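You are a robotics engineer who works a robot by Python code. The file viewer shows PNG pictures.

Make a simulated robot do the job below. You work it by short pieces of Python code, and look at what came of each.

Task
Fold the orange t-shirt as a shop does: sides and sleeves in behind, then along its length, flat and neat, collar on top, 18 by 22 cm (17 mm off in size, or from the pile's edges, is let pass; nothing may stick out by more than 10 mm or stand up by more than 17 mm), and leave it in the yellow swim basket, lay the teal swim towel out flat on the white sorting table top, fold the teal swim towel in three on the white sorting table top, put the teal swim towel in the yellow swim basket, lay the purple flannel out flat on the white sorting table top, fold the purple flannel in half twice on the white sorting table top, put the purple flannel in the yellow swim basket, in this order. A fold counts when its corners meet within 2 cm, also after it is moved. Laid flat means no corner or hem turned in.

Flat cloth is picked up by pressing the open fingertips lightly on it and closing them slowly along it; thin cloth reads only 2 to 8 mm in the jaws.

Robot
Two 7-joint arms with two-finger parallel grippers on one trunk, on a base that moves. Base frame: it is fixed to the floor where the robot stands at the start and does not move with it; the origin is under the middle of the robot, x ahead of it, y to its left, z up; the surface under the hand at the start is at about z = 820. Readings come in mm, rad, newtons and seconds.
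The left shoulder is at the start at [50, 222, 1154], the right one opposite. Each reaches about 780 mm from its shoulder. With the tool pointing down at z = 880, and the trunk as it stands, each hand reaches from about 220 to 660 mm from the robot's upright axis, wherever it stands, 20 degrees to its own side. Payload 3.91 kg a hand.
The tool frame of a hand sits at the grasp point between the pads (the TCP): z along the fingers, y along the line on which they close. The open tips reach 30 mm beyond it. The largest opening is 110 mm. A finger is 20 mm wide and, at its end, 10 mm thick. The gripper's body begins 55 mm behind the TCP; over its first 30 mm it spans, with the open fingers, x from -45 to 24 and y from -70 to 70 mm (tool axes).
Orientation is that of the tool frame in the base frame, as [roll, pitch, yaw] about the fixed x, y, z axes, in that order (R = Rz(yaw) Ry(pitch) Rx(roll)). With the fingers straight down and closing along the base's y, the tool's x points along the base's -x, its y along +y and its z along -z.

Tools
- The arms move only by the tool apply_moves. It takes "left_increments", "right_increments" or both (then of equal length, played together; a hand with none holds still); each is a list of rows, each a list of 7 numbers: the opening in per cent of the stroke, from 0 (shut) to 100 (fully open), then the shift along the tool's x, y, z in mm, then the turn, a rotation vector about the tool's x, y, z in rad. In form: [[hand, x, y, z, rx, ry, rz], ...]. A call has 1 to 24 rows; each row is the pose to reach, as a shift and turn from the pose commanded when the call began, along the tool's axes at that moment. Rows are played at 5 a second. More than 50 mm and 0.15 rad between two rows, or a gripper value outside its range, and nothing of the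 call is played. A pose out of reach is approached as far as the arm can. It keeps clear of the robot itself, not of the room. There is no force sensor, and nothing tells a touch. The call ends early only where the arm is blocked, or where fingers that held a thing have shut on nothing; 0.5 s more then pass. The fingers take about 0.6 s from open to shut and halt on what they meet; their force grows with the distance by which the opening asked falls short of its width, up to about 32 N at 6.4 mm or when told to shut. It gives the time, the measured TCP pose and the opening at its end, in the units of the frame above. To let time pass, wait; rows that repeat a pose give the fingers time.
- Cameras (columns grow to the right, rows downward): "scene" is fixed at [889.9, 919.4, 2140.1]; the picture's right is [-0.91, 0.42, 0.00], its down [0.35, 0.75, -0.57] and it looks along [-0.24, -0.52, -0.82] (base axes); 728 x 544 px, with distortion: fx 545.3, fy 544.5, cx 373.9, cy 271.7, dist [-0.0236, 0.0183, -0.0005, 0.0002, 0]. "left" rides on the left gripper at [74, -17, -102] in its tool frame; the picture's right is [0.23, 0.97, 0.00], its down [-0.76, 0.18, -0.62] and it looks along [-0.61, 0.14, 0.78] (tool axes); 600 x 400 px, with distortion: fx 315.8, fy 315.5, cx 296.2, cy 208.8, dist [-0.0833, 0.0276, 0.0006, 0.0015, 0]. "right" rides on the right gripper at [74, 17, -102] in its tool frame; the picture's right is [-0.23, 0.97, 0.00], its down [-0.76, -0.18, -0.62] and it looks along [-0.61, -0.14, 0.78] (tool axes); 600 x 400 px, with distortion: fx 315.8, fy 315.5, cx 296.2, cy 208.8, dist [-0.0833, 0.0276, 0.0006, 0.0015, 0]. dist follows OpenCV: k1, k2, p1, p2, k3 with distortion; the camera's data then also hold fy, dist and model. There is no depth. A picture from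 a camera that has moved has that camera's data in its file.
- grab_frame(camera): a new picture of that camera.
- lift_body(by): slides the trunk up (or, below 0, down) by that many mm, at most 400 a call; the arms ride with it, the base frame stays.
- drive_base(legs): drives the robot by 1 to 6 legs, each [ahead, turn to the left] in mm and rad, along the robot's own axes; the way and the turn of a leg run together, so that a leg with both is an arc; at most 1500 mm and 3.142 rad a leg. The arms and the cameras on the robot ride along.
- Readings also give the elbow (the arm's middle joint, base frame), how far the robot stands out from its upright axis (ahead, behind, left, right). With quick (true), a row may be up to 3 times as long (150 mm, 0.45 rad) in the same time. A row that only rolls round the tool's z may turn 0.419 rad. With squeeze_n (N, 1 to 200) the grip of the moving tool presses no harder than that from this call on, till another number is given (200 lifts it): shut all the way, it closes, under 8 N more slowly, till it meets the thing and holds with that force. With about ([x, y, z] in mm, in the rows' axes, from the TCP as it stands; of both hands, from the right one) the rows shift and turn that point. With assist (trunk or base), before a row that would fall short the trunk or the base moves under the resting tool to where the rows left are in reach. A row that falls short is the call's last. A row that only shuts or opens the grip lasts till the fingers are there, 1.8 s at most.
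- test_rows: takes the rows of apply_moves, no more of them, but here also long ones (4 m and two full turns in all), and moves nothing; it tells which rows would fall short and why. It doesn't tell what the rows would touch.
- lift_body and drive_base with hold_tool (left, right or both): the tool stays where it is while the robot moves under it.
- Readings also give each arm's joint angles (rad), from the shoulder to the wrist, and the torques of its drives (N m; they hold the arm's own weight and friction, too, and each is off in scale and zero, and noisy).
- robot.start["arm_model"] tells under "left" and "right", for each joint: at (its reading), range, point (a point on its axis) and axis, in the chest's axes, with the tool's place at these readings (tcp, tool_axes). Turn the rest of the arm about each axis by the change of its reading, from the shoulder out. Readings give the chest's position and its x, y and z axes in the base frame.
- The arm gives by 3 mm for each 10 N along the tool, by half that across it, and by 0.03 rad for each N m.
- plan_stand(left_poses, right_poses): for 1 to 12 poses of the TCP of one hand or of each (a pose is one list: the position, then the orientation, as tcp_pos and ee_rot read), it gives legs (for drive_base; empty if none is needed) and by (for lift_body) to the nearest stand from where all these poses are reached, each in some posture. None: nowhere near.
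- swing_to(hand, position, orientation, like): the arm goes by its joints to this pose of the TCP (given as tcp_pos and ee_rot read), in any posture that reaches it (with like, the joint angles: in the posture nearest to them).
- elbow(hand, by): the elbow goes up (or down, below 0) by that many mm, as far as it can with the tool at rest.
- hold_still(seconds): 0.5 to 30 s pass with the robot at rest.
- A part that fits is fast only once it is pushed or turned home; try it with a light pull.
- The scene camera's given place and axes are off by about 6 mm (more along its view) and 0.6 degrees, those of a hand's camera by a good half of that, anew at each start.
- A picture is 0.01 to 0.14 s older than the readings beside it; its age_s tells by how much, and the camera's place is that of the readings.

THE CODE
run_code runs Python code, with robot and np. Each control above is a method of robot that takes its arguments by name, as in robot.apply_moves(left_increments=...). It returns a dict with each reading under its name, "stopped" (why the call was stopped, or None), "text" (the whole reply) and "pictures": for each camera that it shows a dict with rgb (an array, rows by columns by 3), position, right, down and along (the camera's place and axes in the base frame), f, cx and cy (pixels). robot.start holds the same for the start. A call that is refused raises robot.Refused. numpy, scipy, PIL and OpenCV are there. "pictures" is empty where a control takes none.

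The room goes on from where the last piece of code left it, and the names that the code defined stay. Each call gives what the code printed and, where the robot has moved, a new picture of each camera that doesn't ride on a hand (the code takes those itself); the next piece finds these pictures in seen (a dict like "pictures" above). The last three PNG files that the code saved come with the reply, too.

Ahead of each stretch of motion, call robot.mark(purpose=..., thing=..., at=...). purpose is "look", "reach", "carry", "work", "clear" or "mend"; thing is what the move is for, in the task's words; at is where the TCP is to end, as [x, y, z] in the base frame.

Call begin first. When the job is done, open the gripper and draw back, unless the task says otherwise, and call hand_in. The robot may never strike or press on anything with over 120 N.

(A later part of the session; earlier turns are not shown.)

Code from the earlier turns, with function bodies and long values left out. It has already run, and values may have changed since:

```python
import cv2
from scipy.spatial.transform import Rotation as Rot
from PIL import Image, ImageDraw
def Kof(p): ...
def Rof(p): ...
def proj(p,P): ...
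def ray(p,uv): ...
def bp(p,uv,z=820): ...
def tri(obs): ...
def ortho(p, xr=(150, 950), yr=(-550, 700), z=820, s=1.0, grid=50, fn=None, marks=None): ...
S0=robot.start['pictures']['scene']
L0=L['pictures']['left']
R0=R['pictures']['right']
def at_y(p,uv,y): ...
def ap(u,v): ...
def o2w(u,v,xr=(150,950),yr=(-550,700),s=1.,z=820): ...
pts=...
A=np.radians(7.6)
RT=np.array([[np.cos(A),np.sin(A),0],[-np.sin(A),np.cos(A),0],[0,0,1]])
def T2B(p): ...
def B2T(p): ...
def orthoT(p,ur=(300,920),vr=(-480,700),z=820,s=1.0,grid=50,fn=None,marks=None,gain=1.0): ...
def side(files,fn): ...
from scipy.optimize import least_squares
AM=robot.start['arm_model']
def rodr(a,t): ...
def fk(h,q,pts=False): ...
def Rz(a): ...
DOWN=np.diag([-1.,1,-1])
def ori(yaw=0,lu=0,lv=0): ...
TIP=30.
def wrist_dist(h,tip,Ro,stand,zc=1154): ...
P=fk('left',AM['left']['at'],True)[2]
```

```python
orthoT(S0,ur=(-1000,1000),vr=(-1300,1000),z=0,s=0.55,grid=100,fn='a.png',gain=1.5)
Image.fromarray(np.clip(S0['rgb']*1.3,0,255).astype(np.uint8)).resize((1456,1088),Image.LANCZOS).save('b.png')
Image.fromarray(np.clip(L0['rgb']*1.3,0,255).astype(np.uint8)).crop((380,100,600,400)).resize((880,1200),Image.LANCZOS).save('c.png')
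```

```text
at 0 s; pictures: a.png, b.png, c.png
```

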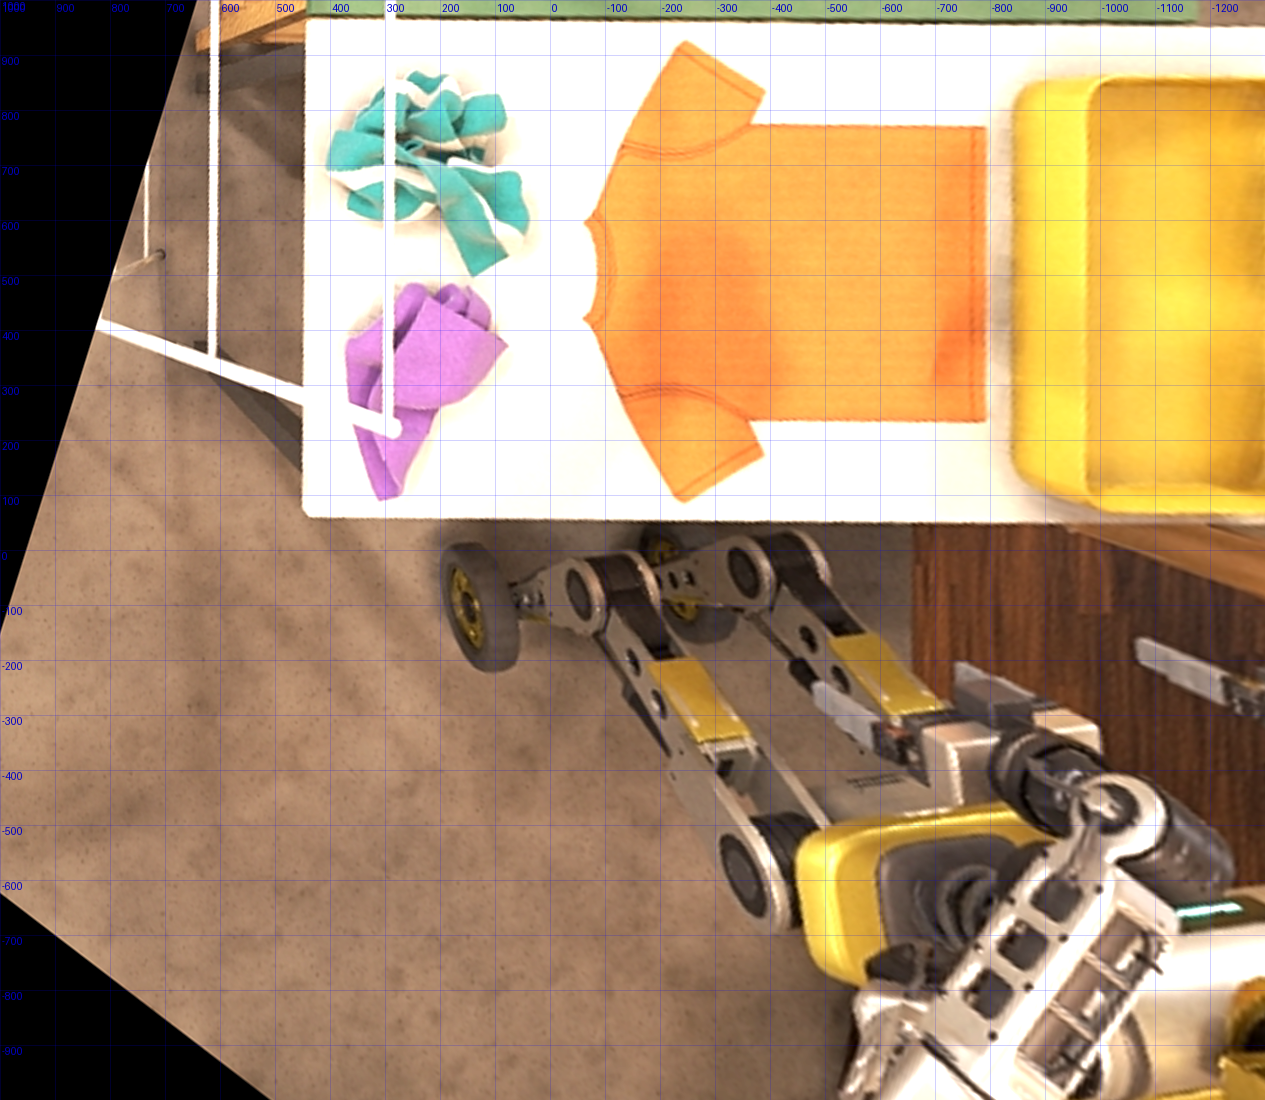

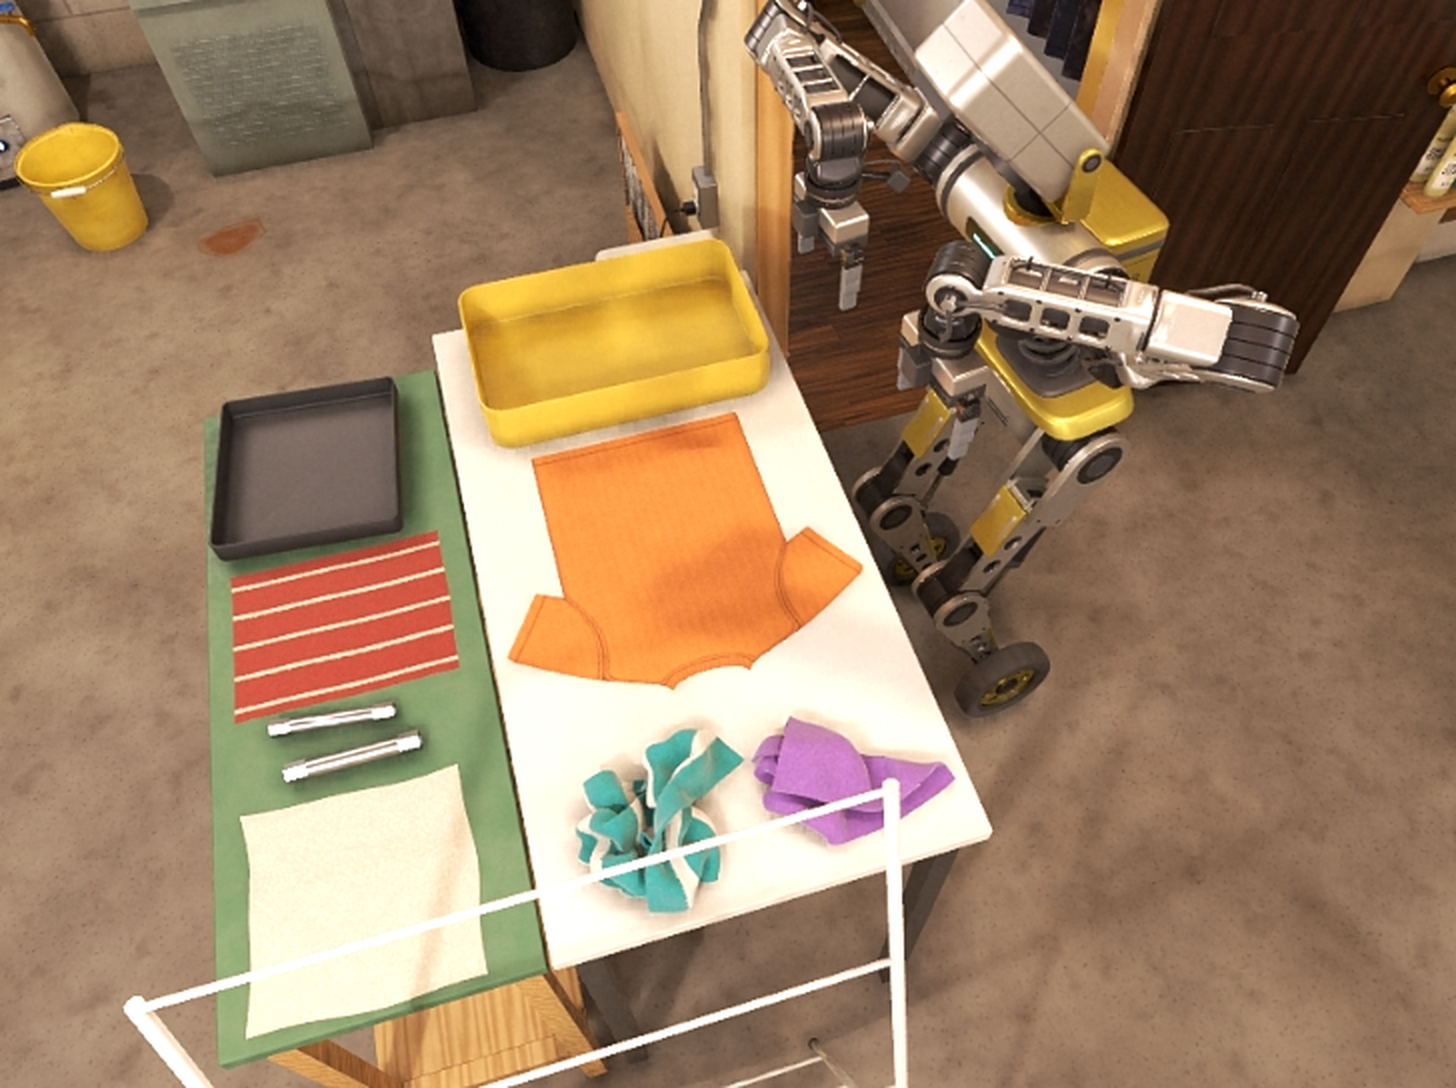

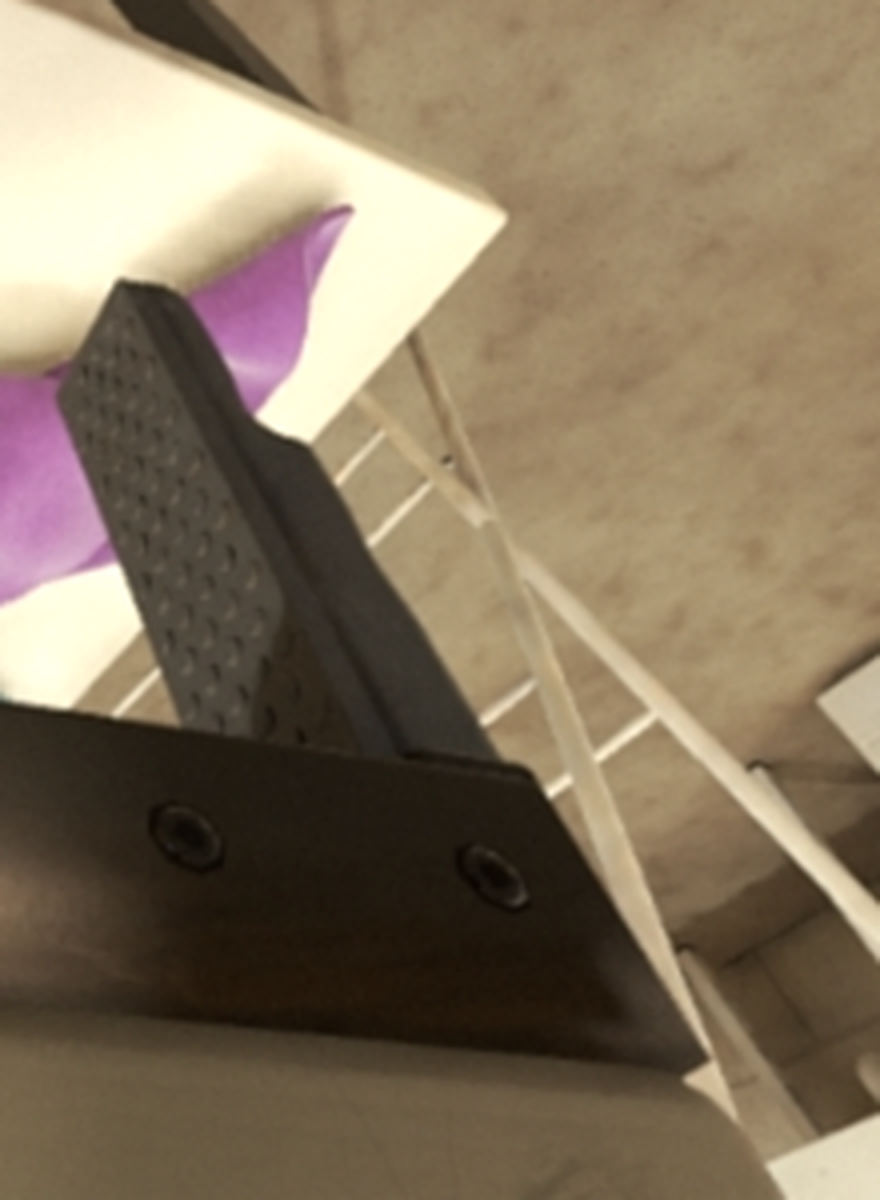

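```python
from scipy.spatial.transform import Slerp
HANDS=('left','right')
ST={'r':robot.start}; CMD={}; GRIP={'left':110.,'right':110.}
def meas(h,r=None):
    r=r or ST['r']
    return B2T(r[h+'_tcp_pos']), RT.T@Rot.from_euler('xyz',r[h+'_ee_rot']).as_matrix()
def sync(hs=HANDS):
    for h in hs: CMD[h]=meas(h)
sync()
def tipof(p,R): return p+R[:,2]*TIP
def tcpof(t,R): return np.asarray(t,float)-R[:,2]*TIP
def cur(h): return (tipof(*CMD[h]),CMD[h][1],GRIP[h])
def W(t,R,g): return (np.array(t,float),R,float(g))
def lerp(a,b,s):
    dR=Rot.from_matrix(b[1]@a[1].T).as_rotvec()
    return (a[0]+(b[0]-a[0])*s, Rot.from_rotvec(dR*s).as_matrix()@a[1], a[2]+(b[2]-a[2])*s)
def seg(a,b,n,ease=True):
    ss=np.arange(1,n+1)/n
    if ease: ss=0.5*ss+0.5*(0.5-0.5*np.cos(np.pi*ss))
    return [lerp(a,b,s) for s in ss]
def rows_of(h,ws):
    p0,R0_=CMD[h]; out=[]
    for t,R_,g in ws:
        p=tcpof(t,R_)
        out.append([float(np.clip(g/110*100,0,100))]+[float(x) for x in R0_.T@(p-p0)]+[float(x) for x in Rot.from_matrix(R0_.T@R_).as_rotvec()])
    return out
def steps(h,ws):
    ps=[CMD[h]]+[(tcpof(t,R_),R_) for t,R_,g in ws]
    return max(np.linalg.norm(a[0]-b[0]) for a,b in zip(ps,ps[1:])), max(Rot.from_matrix(a[1].T@b[1]).magnitude() for a,b in zip(ps,ps[1:]))
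def status(r=None):
    r=r or ST['r']
    for h in HANDS:
        p,R_=meas(h,r); t=tipof(p,R_); tc=tipof(*CMD[h])
        print(h,'tip',t.round(1),'err',(t-tc).round(1),'rot err',round(float(Rot.from_matrix(R_.T@CMD[h][1]).magnitude()),3),'w',r[h+'_gripper_width'],'q',np.round(r[h+'_joint angles'],2),'elbow',B2T(r[h+'_elbow']).round())
    print('t',r['time_s'],'chest',B2T(r['chest position']).round(),'stopped',r['stopped'])
def play(left=None,right=None,quiet=False,**kw):
    d={h:w for h,w in (('left',left),('right',right)) if w}
    n=max(len(w) for w in d.values())
    for h in d: d[h]=d[h]+[d[h][-1]]*(n-len(d[h]))
    for i in range(0,n,24):
        args={h+'_increments':rows_of(h,w[i:i+24]) for h,w in d.items()}
        r=robot.apply_moves(**args,**kw); ST['r']=r
        for h,w in d.items():
            t,R_,g=w[i:i+24][-1]; CMD[h]=(tcpof(t,R_),R_); GRIP[h]=g
        if r['stopped']:
            print('STOPPED',r['text']); status(); sync(d.keys()); return r
    if not quiet: status()
    return r
def test(left=None,right=None):
    d={h:w for h,w in (('left',left),('right',right)) if w}
    n=max(len(w) for w in d.values())
    for h in d: d[h]=d[h]+[d[h][-1]]*(n-len(d[h]))
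    r=robot.test_rows(**{h+'_increments':rows_of(h,w) for h,w in d.items()})
    print(r['text']); return r
def mark(purpose,thing,t): robot.mark(purpose=purpose,thing=thing,at=[float(x) for x in T2B(np.array(t,float)+[0,0,TIP]).round()])
def pic(c): return robot.grab_frame(camera=c)['pictures'][c]
def save(p,fn,k=2,gain=1.0): Image.fromarray(np.clip(p['rgb']*gain,0,255).astype(np.uint8)).resize((p['rgb'].shape[1]*k,p['rgb'].shape[0]*k),Image.LANCZOS).save(fn)
def base():
    x,y,hd=ST['r']['robot x, y, heading']; p=B2T([x,y,0]); return p[0],p[1],np.degrees(hd+A)
tgt=T2B([100,60,0]); dx,dy=tgt[0]+3,tgt[1]+1.3; a=np.arctan2(dy,dx)
mark('reach','orange t-shirt',(376,228,822))
r=robot.drive_base(legs=[[0,float(a)],[float(np.hypot(dx,dy)),0],[0,float(-a-A)]]); ST['r']=r
print(r['text']); sync(); status(); print(base())
```

```text
time_s: 4.1
left_tcp_pos: [472.0, 226.6, 1179.5]
left_ee_rot: [3.14, 0.0, 3.007]
left_gripper_width: 109.9
left_joint angles: [-0.265, 2.361, 0.735, 1.972, 2.393, -1.543, 0.796]
left_joint torques: [7.42, 3.85, 3.67, -3.77, 0.05, 0.05, 0.02]
left_elbow: [289.0, 449.0, 1363.0]
right_tcp_pos: [440.6, -38.1, 1189.2]
right_ee_rot: [3.14, 0.0, 3.005]
right_gripper_width: 109.9
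right_joint angles: [2.241, 0.391, -1.58, 1.737, -0.916, 1.702, -1.752]
right_joint torques: [13.9, -0.08, 5.74, -4.68, -0.13, 0.22, -0.08]
right_elbow: [337.0, -303.0, 1329.0]
trunk travel left (down, up): [-396.0, 87.0]
robot x, y, heading: [109.2, 47.2, -0.134]
stands out: [380.0, 290.0, 500.0, 370.0]
chest position: [110.2, 47.9, 1153.8]
chest axes: [[0.9908, -0.1356, 0.0], [0.1356, 0.9908, -0.0002], [0.0, 0.0002, 1.0]]
left tip [ 437.9  287.1 1149.5] err [0. 0. 0.] rot err 0.0 w 109.9 q [-0.26  2.36  0.74  1.97  2.39 -1.54  0.8 ] elbow [ 227.  483. 1363.]
right tip [ 441.8   20.6 1159.2] err [0. 0. 0.] rot err 0.0 w 109.9 q [ 2.24  0.39 -1.58  1.74 -0.92  1.7  -1.75] elbow [ 374. -256. 1329.]
t 4.1 chest [ 103.   62. 1154.] stopped None
(np.float64(101.99823537533217), np.float64(61.22777131595054), np.float64(-0.07763445475303214))
at 4 s; pictures: scene
```

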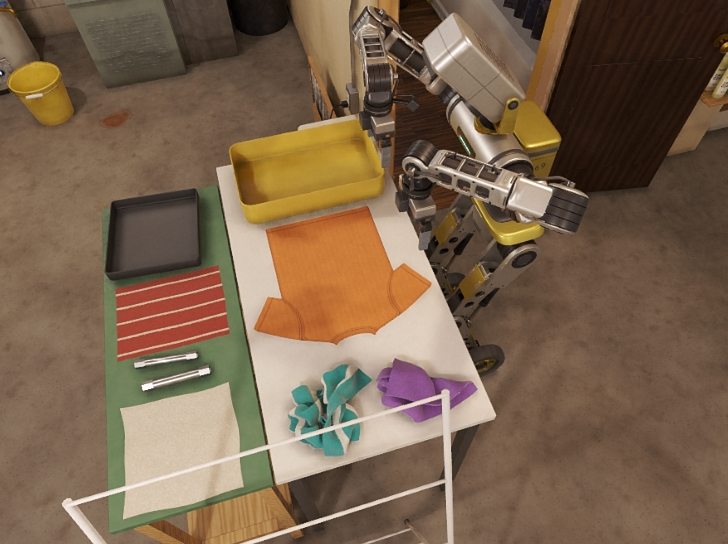

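```python
L1=pic('left'); R1=pic('right')
orthoT(L1,ur=(320,900),vr=(-150,750),z=825,s=1.4,fn='a.png'); orthoT(R1,ur=(320,900),vr=(-450,450),z=825,s=1.4,fn='b.png')
for lean in (-30,-20):
    wl=[W((395,228,900),ori(0,lean),40),W((376,228,822),ori(0,lean),40),W((510,228,925),ori(0,0),0),W((620,228,848),ori(0,20),0)]
    wr=[W((460,-40,900),ori(0,lean),40),W((445,-40,822),ori(0,lean),40),W((510,-40,875),ori(0,0),0),W((555,-40,848),ori(0,35),0)]
    test(wl,wr)
```

```text
left hand would fall short: row 1, 2, 3, 4 (row 1: joint 4 at its end (1 is at the shoulder); short by 128.0 mm and 0.244 rad; another posture of the arm reaches the last pose; with assist the robot looks for a place from which the rows are in reach)
left hand would fall short: row 1, 2, 3, 4 (row 1: joint 4 at its end (1 is at the shoulder); short by 98.0 mm and 0.14 rad; another posture of the arm reaches the last pose; with assist the robot looks for a place from which the rows are in reach)
at 4 s; pictures: scene, a.png, b.png
```

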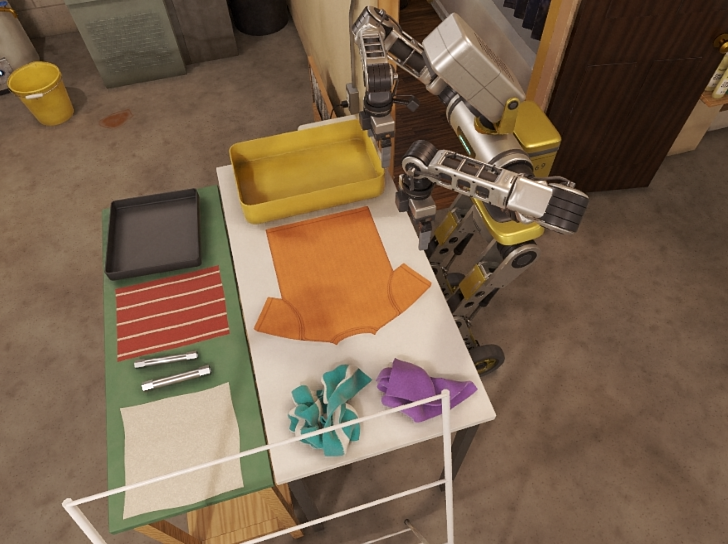

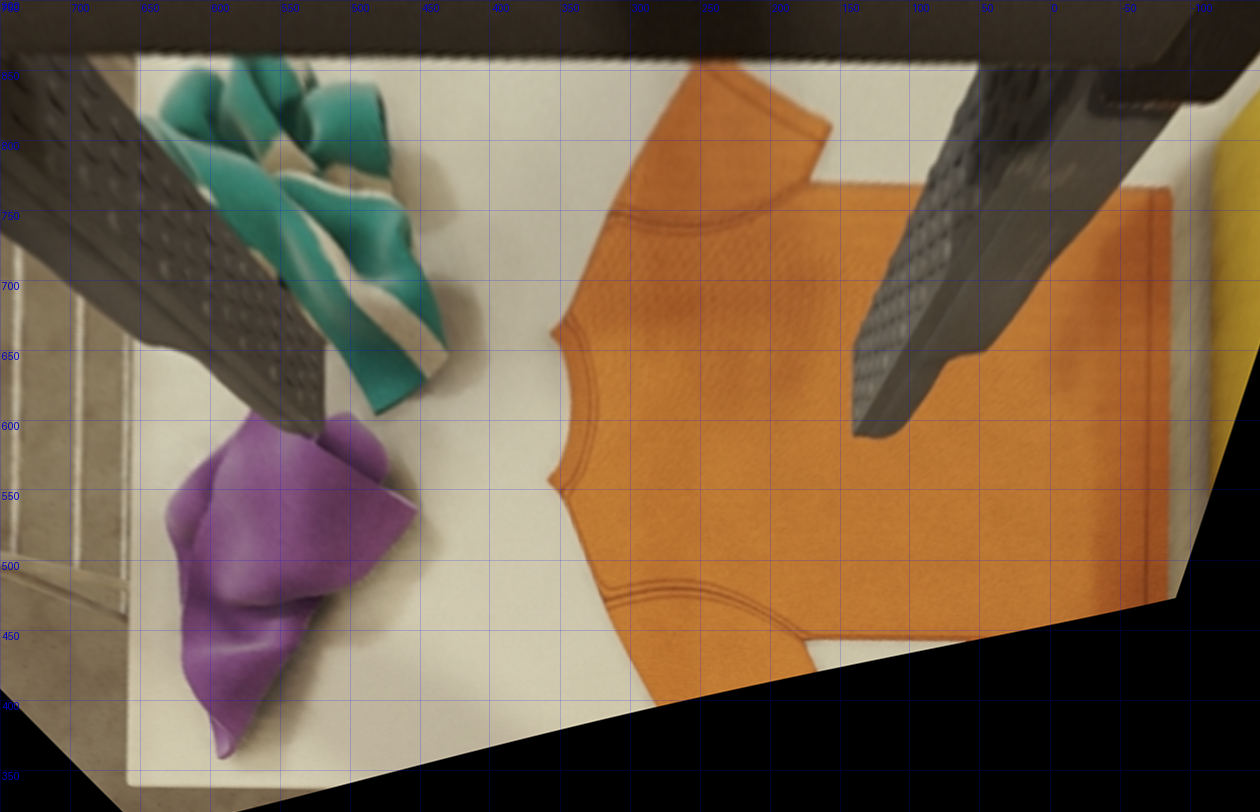

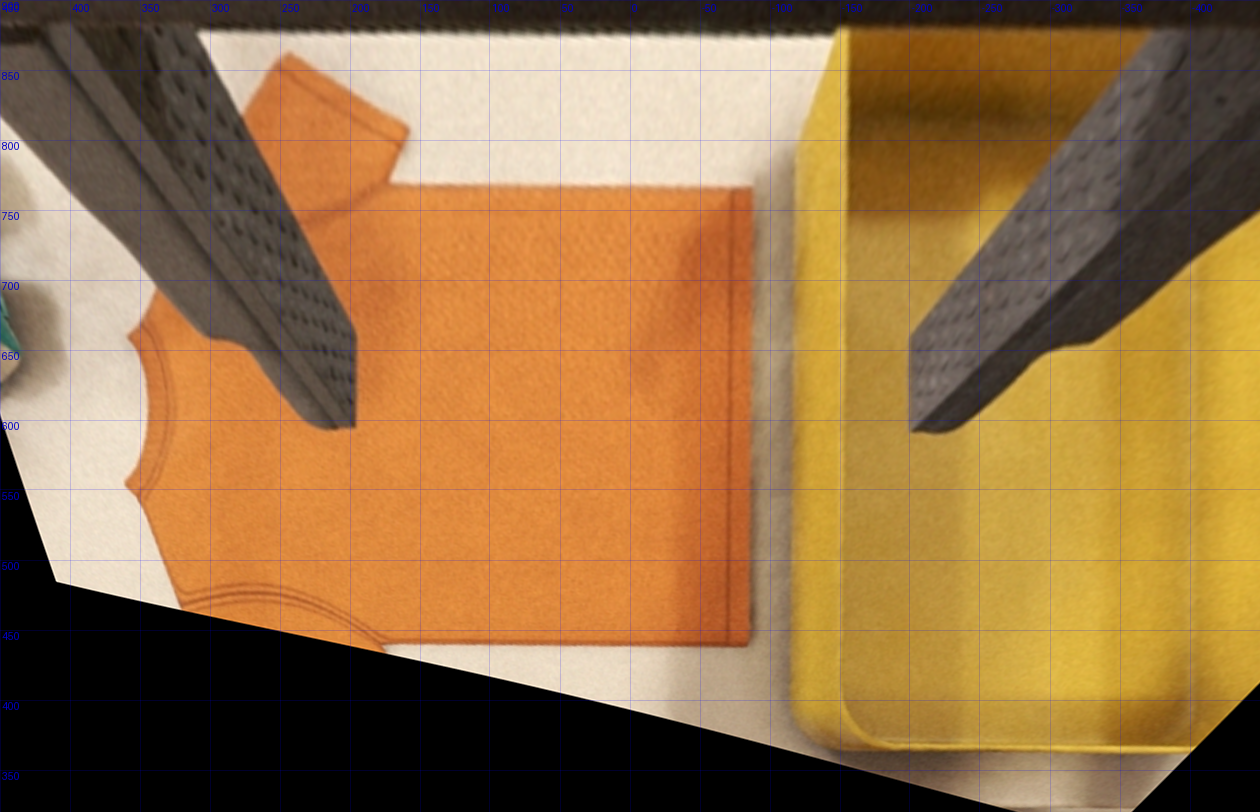

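```python
def chestT(stand=None,zc=None):
    if stand is None:
        c=B2T(ST['r']['chest position']); Rc=RT.T@np.array(ST['r']['chest axes']).T
        if zc: c[2]=zc
        return c,Rc
    return np.array([stand[0],stand[1],zc or 1154]),Rz(np.radians(stand[2]))
def ik(h,w,q0,stand=None,zc=None,reg=0.02,elb=None):
    c,Rc=chestT(stand,zc); p=Rc.T@(tcpof(w[0],w[1])-c); Rw=Rc.T@w[1]
    rg=np.array(AM[h]['range']); q0=np.clip(q0,rg[:,0]+1e-3,rg[:,1]-1e-3)
    def f(q):
        a,b,P=fk(h,q,True)
        e=[(a-p)/10,Rot.from_matrix(b@Rw.T).as_rotvec()*20,reg*(q-q0)]
        if elb is not None: e.append([(P[3][2]-elb)/1000])
        return np.concatenate(e)
    s=least_squares(f,q0,bounds=(rg[:,0],rg[:,1]))
    a,b,P=fk(h,s.x,True)
    return s.x,np.linalg.norm(a-p),Rc@P[3]+c
rng=np.random.default_rng(0)
w=W((400,228,900),ori(0,-15),40)
sols=[]
for i in range(40):
    rg=np.array(AM['left']['range']); q,e,el=ik('left',w,rng.uniform(rg[:,0],rg[:,1]),zc=1224,elb=-60)
    if e<1: sols.append((tuple(np.round(q,1)),tuple(el.round())))
for s_ in sorted(set(sols)): print(np.array(s_[0]),np.array(s_[1]))
print('right')
w=W((460,-40,900),ori(0,-15),40)
q,e,el=ik('right',w,np.array(ST['r']['right_joint angles']),zc=1224,elb=-60); print(q.round(2),e,el.round())
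```

```text
[ 1.2  0.9 -1.8  2.5  0.8 -1.5  1.6] [ 331.  513. 1154.]
[ 1.2  0.9 -1.8  2.5  0.8 -1.5  1.6] [ 333.  513. 1158.]
[ 1.2  0.9 -1.7  2.5 -2.3  1.5 -1.5] [ 331.  514. 1153.]
[ 1.2  0.9 -1.7  2.5  0.8 -1.5  1.6] [ 330.  514. 1151.]
[ 1.2  1.  -1.7  2.5  0.8 -1.5  1.6] [ 327.  514. 1147.]
[ 1.3  0.9 -1.9  2.5  0.8 -1.4  1.7] [ 339.  511. 1169.]
[ 1.3  0.9 -1.8  2.5 -2.3  1.4 -1.5] [ 335.  512. 1161.]
[ 1.3  0.9 -1.8  2.5 -2.3  1.4 -1.5] [ 335.  512. 1162.]
[ 1.3  0.9 -1.8  2.5 -2.3  1.4 -1.5] [ 338.  512. 1166.]
[ 1.3  0.9 -1.8  2.5  0.8 -1.5  1.6] [ 334.  513. 1160.]
[ 1.3  0.9 -1.8  2.5  0.8 -1.4  1.6] [ 335.  512. 1162.]
[ 1.3  0.9 -1.8  2.5  0.8 -1.4  1.6] [ 335.  513. 1161.]
[ 1.3  0.9 -1.8  2.5  0.8 -1.4  1.6] [ 336.  512. 1163.]
[ 1.3  0.9 -1.8  2.5  0.8 -1.4  1.6] [ 337.  512. 1164.]
right
[ 1.35  0.64 -1.78  2.21 -2.18  1.42 -1.49] 0.00022948232915763998 [ 395. -324. 1166.]
at 4 s; pictures: none, as the robot has not moved
```

```python
def swing(h,t,R_,like=None):
    p=T2B(tcpof(t,R_)); e=Rot.from_matrix(RT@R_).as_euler('xyz')
    kw={} if like is None else {'like':[float(x) for x in like]}
    r=robot.swing_to(hand=h,position=[float(x) for x in p],orientation=[float(x) for x in e],**kw); ST['r']=r
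    sync([h]); return r
def lift(by,**kw):
    r=robot.lift_body(by=by,**kw); ST['r']=r; sync(); return r
mark('reach','orange t-shirt',(376,228,822))
lift(80)
w=W((415,228,950),ori(0,-5),40)
q,e,el=ik('left',w,np.array([1.3,0.9,-1.8,2.4,0.8,-1.45,1.6]),elb=-70); print(q.round(2),e,el)
r=swing('left',w[0],w[1],q); status()
```

```text
[ 1.2   0.93 -1.45  2.37  1.2  -1.59  1.42] 0.00015255846659060032 [ 335.62364428  510.24356844 1165.37197346]
left tip [415.2 227.9 949.8] err [0. 0. 0.] rot err 0.0 w 109.9 q [ 1.16  0.92 -1.41  2.37  1.2  -1.62  1.42] elbow [ 335.  509. 1159.]
right tip [ 441.8   20.2 1239.2] err [-0.4  0.2  0.8] rot err 0.002 w 109.9 q [ 2.24  0.39 -1.58  1.74 -0.92  1.7  -1.75] elbow [ 373. -256. 1409.]
t 9.7 chest [ 103.   62. 1234.] stopped None
at 10 s; pictures: scene
```

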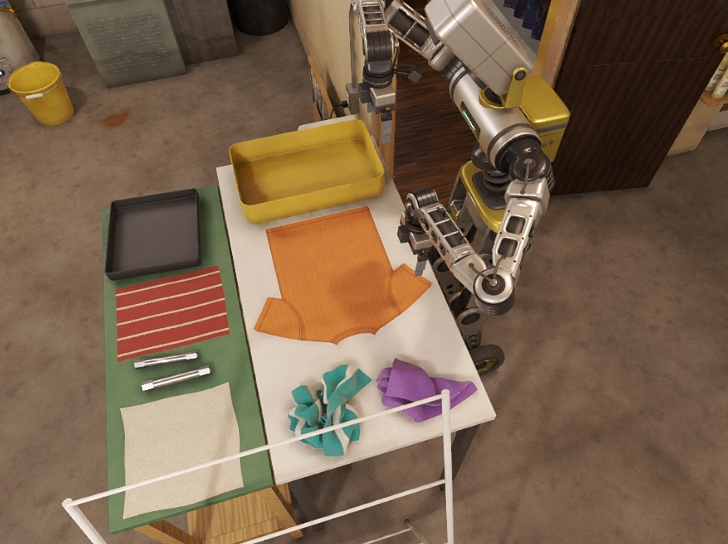

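```python
def arc(p0,p1,H,l0,l1,n,g=0,yaw=0,axis='u',fr=(0,1)):
    """fold path from p0 to p1 with peak H over the chord; lean from l0 to l1"""
    p0=np.array(p0,float); p1=np.array(p1,float); out=[]
    ss=np.arange(1,n+1)/n; ss=0.6*ss+0.4*(0.5-0.5*np.cos(np.pi*ss)); ss=fr[0]+(fr[1]-fr[0])*ss
    for s in ss:
        k=0.5-0.5*np.cos(np.pi*s); p=p0+(p1-p0)*k; p[2]+=H*np.sin(np.pi*s)
        l=l0+(l1-l0)*s
        out.append(W(p,ori(yaw,l,0) if axis=='u' else ori(yaw,0,l),g))
    return out
hl=W((384,228,850),ori(0,-25),42); hr=W((456,-40,850),ori(0,-25),42)
wl=[hl]+arc((384,228,825),(615,228,850),85,-25,20,8); wr=[hr]+arc((456,-40,825),(555,-40,848),30,-25,40,8)
r=test(wl,wr)
```

```text
right hand would fall short: row 9 (row 9: the arm is stretched; short by 5.0 mm and 0.052 rad; the last pose is in reach with the trunk moved by -50.0 mm; with assist the robot looks for a place from which the rows are in reach)
at 10 s; pictures: scene
```

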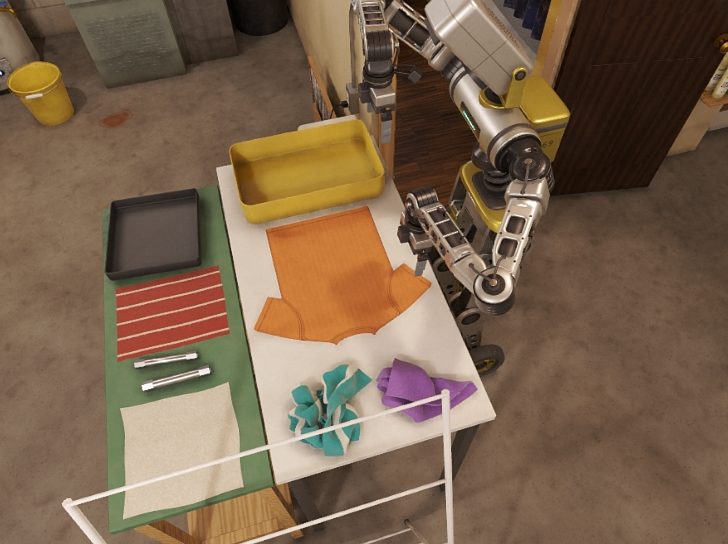

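```python
hr=W((456,-38,850),ori(0,-25),42)
mark('reach','orange t-shirt',(384,228,824))
play(seg(cur('left'),hl,13),seg(cur('right'),hr,13))
L2=pic('left'); R2=pic('right'); save(L2,'a.png'); save(R2,'b.png')
print(ST['r']['left_joint torques'],ST['r']['right_joint torques'])
```

```text
left tip [384.1 228.  850.1] err [ 0.1 -0.   0.1] rot err 0.004 w 42.2 q [ 0.79  0.94 -1.73  2.45  0.22 -1.48  1.65] elbow [ 288.  513. 1098.]
right tip [455.3 -37.6 850.7] err [-0.7  0.4  0.7] rot err 0.004 w 42.2 q [ 1.55  0.4  -2.31  2.18 -2.52  1.2  -1.  ] elbow [ 431. -264. 1215.]
t 12.9 chest [ 103.   62. 1234.] stopped None
[5.91, 3.27, 2.88, 4.16, -0.27, 0.04, 0.0] [15.35, -0.14, 5.47, 2.74, -0.4, 0.32, -0.09]
at 13 s; pictures: scene, a.png, b.png
```

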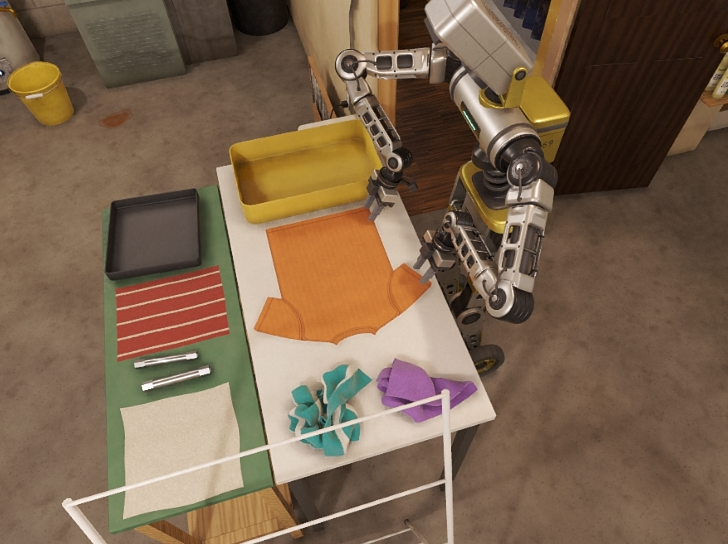

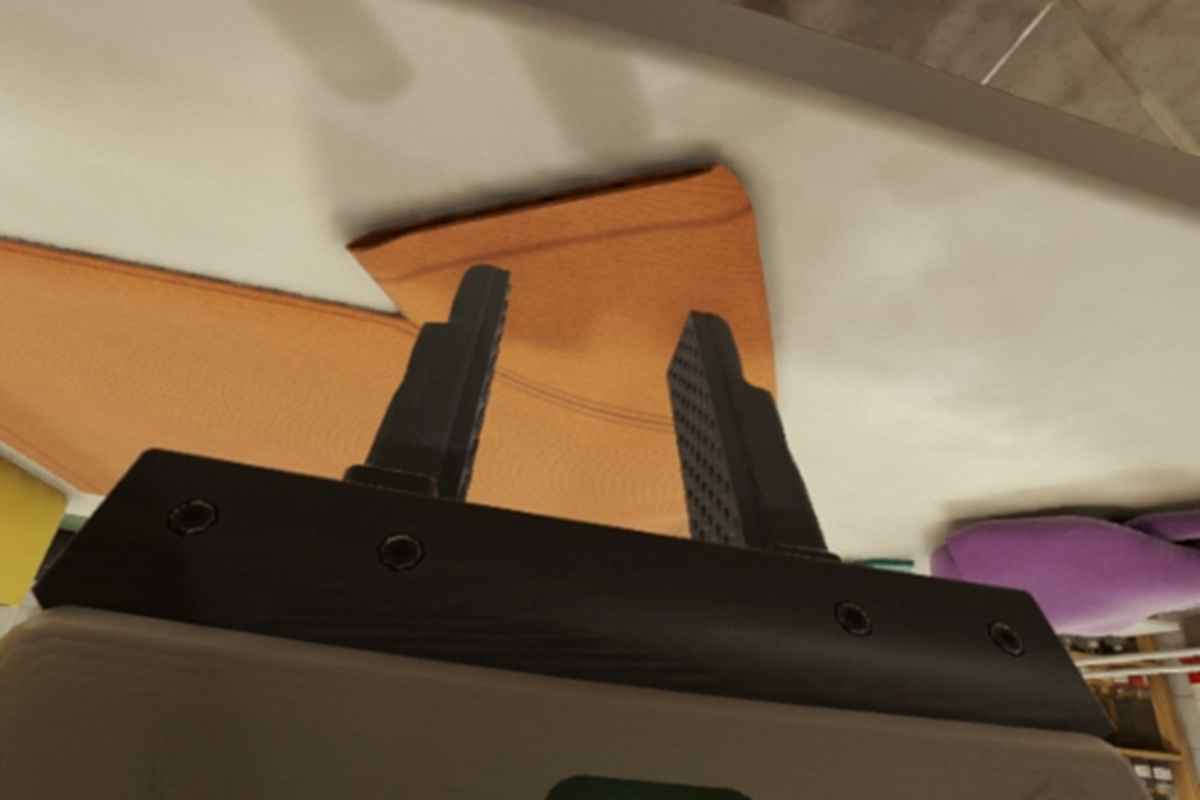

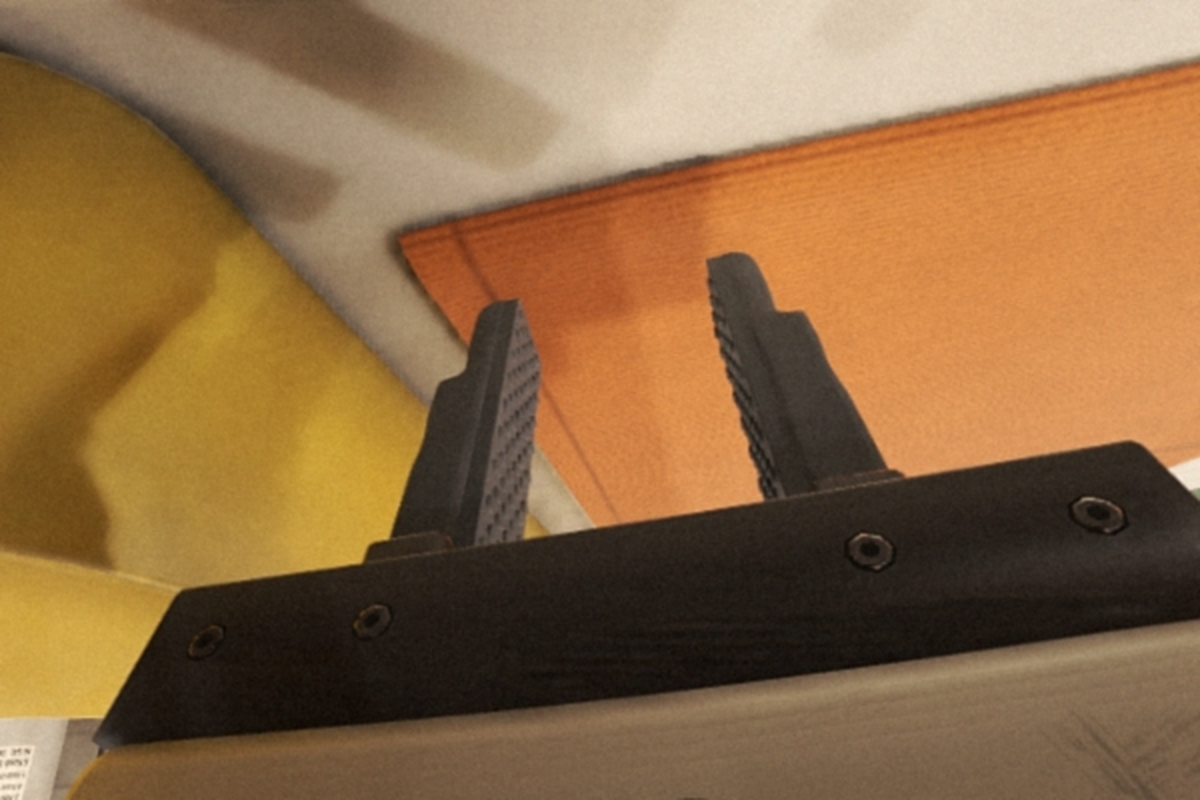

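```python
def px(u,v,k=2): return ((u+0.5)/k-0.5,(v+0.5)/k-0.5)
X,e=tri([(R2,px(398,238)),(R0,px(491,222))]); print('hem corner',B2T(X).round(1),e)
X,e=tri([(L2,px(346,246)),(L0,px(399,167))]); print('sleeve low',B2T(X).round(1),e)
X,e=tri([(L2,px(722,165)),(L0,px(541,138))]); print('sleeve tip',B2T(X).round(1),e)
for h,p,obs in (('left',L2,[(510,272),(692,311)]),('right',R2,[(517,299),(707,260)])):
    P_,R_=meas(h)
    for sy,o in zip((-21,21),obs):
        print(h,(proj(p,T2B(P_+R_@[10,sy,30]))*2+0.5).round(),o)
orthoT(L2,ur=(320,520),vr=(120,340),z=826,s=3,grid=20,fn='/tmp/1.png',marks=[(375,228-21),(375,228+21),(375,228-31),(375,228+31)])
orthoT(R2,ur=(380,580),vr=(-140,60),z=824,s=3,grid=20,fn='/tmp/2.png',marks=[(447,-38-21),(447,-38+21),(447,-38-31),(447,-38+31)])
side(['/tmp/1.png','/tmp/2.png'],'a.png')
```

```text
hem corner [437.4 -81.7 827.6] [0.9947536178817074, 0.9947536178816737]
sleeve low [405.9 160.7 825. ] [0.03585579897328471, 0.035855798973293045]
sleeve tip [353.3 249.4 822.1] [0.6447304211380233, 0.6447304211378878]
left [509. 267.] (510, 272)
left [688. 305.] (692, 311)
right [498. 301.] (517, 299)
right [675. 263.] (707, 260)
at 13 s; pictures: 1.png, 2.png, a.png
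```

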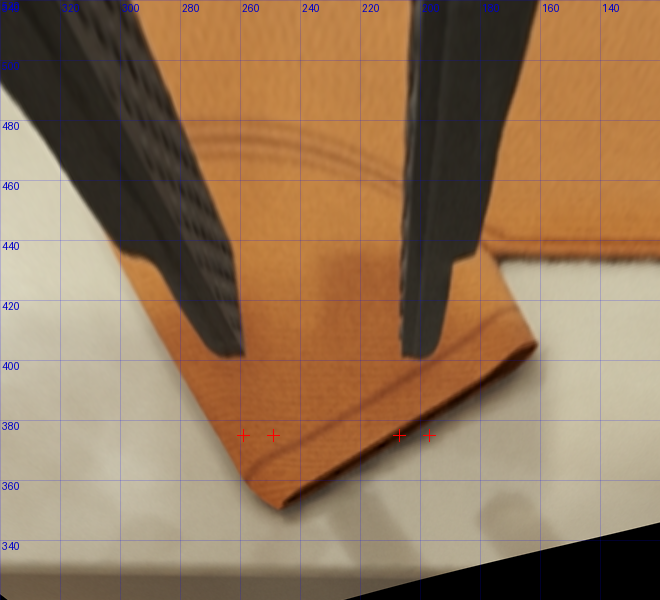

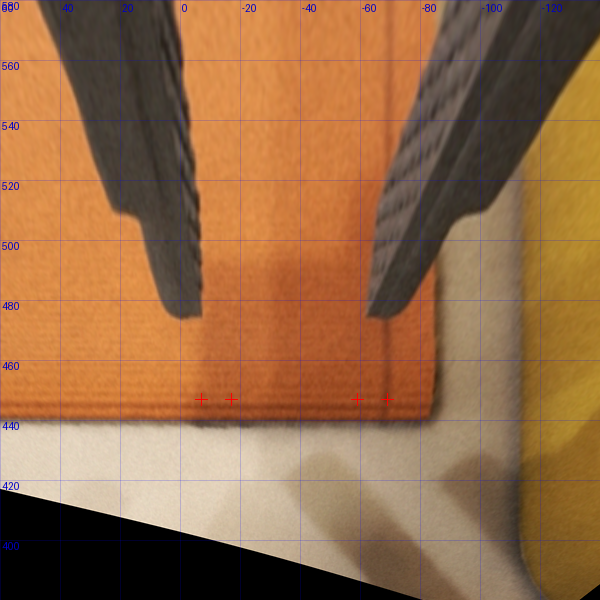

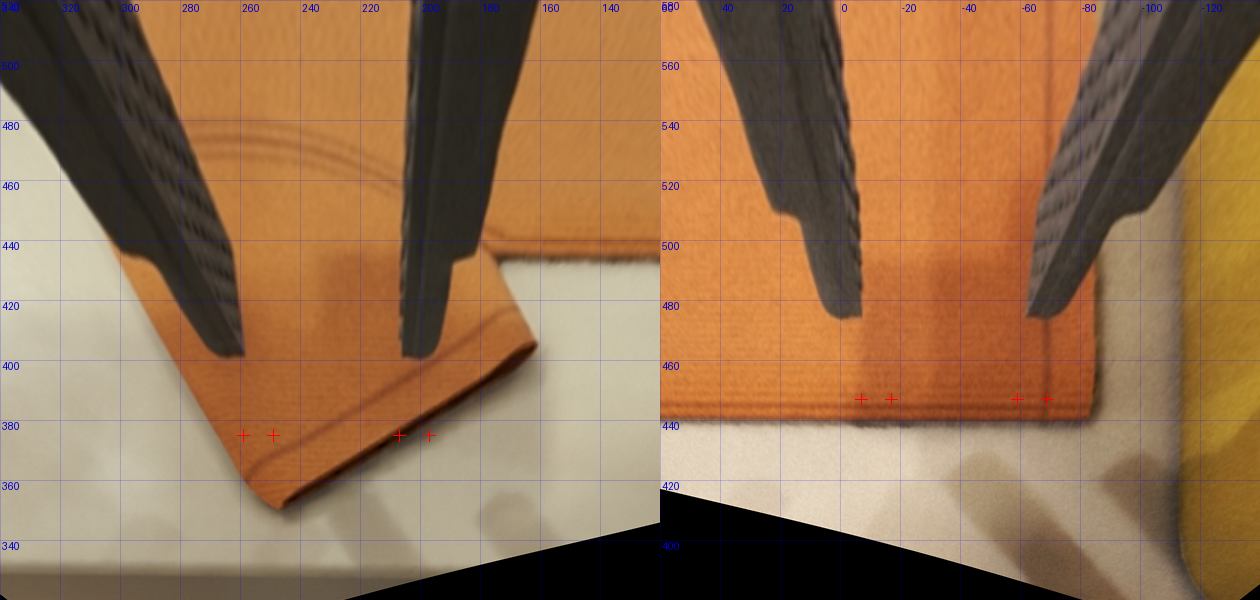

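```python
def fromO(p,u,v): return proj(p,o2w(u,v))
def fromT(p,u,v,ur,vr,z,s): return proj(p,T2B([ur[1]-v/s,vr[1]-u/s,z]))
OB=[]
for cam,p,d in (('left',L0,dict(nh=(844,524),nl=(597,524),nt=(501,568),nn=(418,349),fn=(434,244),na=(585,487),tc=(88,528))),
    ('right',R0,dict(nh=(843,526),nl=(592,528),nt=(496,571),fh=(890,199),na=(582,490))),
    ('scene',S0,dict(nh=(852,529),nl=(600,535),nt=(503,577),nn=(418,356),fn=(433,249),fh=(895,203),na=(588,495),fl=(657,131),ft=(573,62),fa=(634,165),tc=(80,535)))):
    for k,q in d.items(): OB.append((cam,p,k,fromO(p,*q)))
for k,q in dict(nn=(547,481),fn=(550,334),fl=(832,126),fa=(808,182),fh=(1172,188),na=(806,640),tc=(127,785)).items(): OB.append(('left',L1,k,fromT(L1,*q,(320,900),(-150,750),825,1.4)))
for k,q in dict(nn=(125,484),fn=(128,338),ft=(289,52),fl=(410,130),fa=(388,184),fh=(753,187),nh=(749,646)).items(): OB.append(('right',R1,k,fromT(R1,*q,(320,900),(-450,450),825,1.4)))
OB+= [('left',L2,'nl',np.array(px(346,246))),('left',L2,'nt',np.array(px(722,165))),('right',R2,'nh',np.array(px(398,238)))]
def tool_of(r,h): return np.array(r[h+'_tcp_pos']),Rot.from_euler('xyz',r[h+'_ee_rot']).as_matrix()
FO=[]
for cam,p,r,w,obs in (('left',L0,robot.start,109.9,[(10,-1,362,240),(10,1,820,340),(-10,1,789,393)]),('right',R0,robot.start,109.9,[(10,-1,383,329),(10,1,862,229),(-10,-1,415,389),(-10,1,859,297)]),
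      ('left',L2,ST['r'],42.2,[(10,-1,510,272),(10,1,692,311),(-10,1,668,372)]),('right',R2,ST['r'],42.2,[(10,-1,517,299),(10,1,707,260),(-10,-1,540,360)])):
    P_,R_=tool_of(r,cam)
    for x,sy,u,v in obs: FO.append((cam,p,P_,R_,x,sy,w,np.array(px(u,v))))
def adj(p,c):
    q=dict(p); M=Rof(p); q['position']=p['position']+c[:3]@M
    M2=Rot.from_rotvec(c[3:]).as_matrix()@M; q['right'],q['down'],q['along']=M2; return q
keys=sorted(set(o[2] for o in OB)); ci={'left':0,'right':1,'scene':2}
X0=np.array([bp(*[(o[1],o[3]) for o in OB if o[2]==k][0],824)[0] for k in keys])
def res(x):
    C=x[:18].reshape(3,6); X=x[21:].reshape(-1,3); f=x[18:21]; e=[]
    for cam,p,k,uv in OB: e+=list((proj(adj(p,C[ci[cam]]),X[keys.index(k)])-uv)/(0.6 if cam=='scene' else 1.2))
    for cam,p,P_,R_,xx,sy,w,uv in FO: e+=list((proj(adj(p,C[ci[cam]]),P_+R_@[xx*(1+f[0]/10),sy*(w/2+f[1]),30+f[2]])-uv)/1.2)
    e+=list((C/np.array([[3,3,5,.006,.006,.006]]*2+[[5,5,9,.01,.01,.01]])).ravel())+list(f/np.array([1,.7,.7]))
    e+=[(X[i,2]-824)/3 for i,k in enumerate(keys) if k!='tc']
    return np.array(e)
s=least_squares(res,np.r_[np.zeros(21),X0.ravel()],loss='soft_l1')
CAL={k:s.x[:18].reshape(3,6)[i] for k,i in ci.items()}
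print({k:v.round(4) for k,v in CAL.items()},s.x[18:21].round(2),'rms',np.sqrt(np.mean(s.fun**2)))
for k,X in zip(keys,s.x[21:].reshape(-1,3)): print(k,B2T(X).round(1))
def pic(c): return adj(robot.grab_frame(camera=c)['pictures'][c],CAL[c])
```

```text
{'left': array([-8.016e-01,  1.605e-01, -3.757e+00,  1.600e-03, -1.300e-03,
        2.800e-03]), 'right': array([-6.7595e+00,  6.6580e-01,  2.3742e+00,  4.2000e-03, -7.1000e-03,
       -2.6000e-03]), 'scene': array([-1.058e+00, -4.622e-01,  5.036e+00,  1.400e-03,  2.500e-03,
       -5.000e-03])} [-1.05  0.82 -0.07] rms 0.4270528962438395
fa [773.7 170.8 823.8]
fh [769.9 -91.2 824.1]
fl [810.6 154.2 826. ]
fn [664.3 357.7 822.9]
ft [867.9 243.  823.7]
na [442.7 173.4 823.5]
nh [442.2 -88.3 824.1]
nl [406.3 158.4 824.9]
nn [557.6 359.1 823.3]
nt [351.1 247.6 823.6]
tc [336.3 667.6 816.3]
at 13 s; pictures: none, as the robot has not moved
```

```python
def tq(): print('  tq',ST['r']['left_joint torques'],ST['r']['right_joint torques'])
pl=W((391,229,826.5),ori(0,-25),42); pr=W((458,-39,826.5),ori(0,-25),42)
play(seg(cur('left'),pl,4),seg(cur('right'),pr,4)); tq()
save(pic('left'),'a.png'); save(pic('right'),'b.png')
```

```text
left tip [391. 228. 827.] err [-0.  -1.   0.5] rot err 0.006 w 42.2 q [ 0.78  0.92 -1.76  2.37  0.19 -1.42  1.66] elbow [ 289.  509. 1093.]
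right tip [457.9 -38.7 827.4] err [-0.1  0.3  0.9] rot err 0.004 w 42.2 q [ 1.45  0.42 -2.28  2.12 -2.58  1.2  -1.04] elbow [ 425. -270. 1188.]
t 14.1 chest [ 103.   62. 1234.] stopped None
  tq [5.69, 3.03, 2.64, 4.1, -0.21, -0.01, 0.04] [14.41, -0.68, 4.87, 2.83, -0.54, 0.23, -0.02]
at 14 s; pictures: scene, a.png, b.png
```

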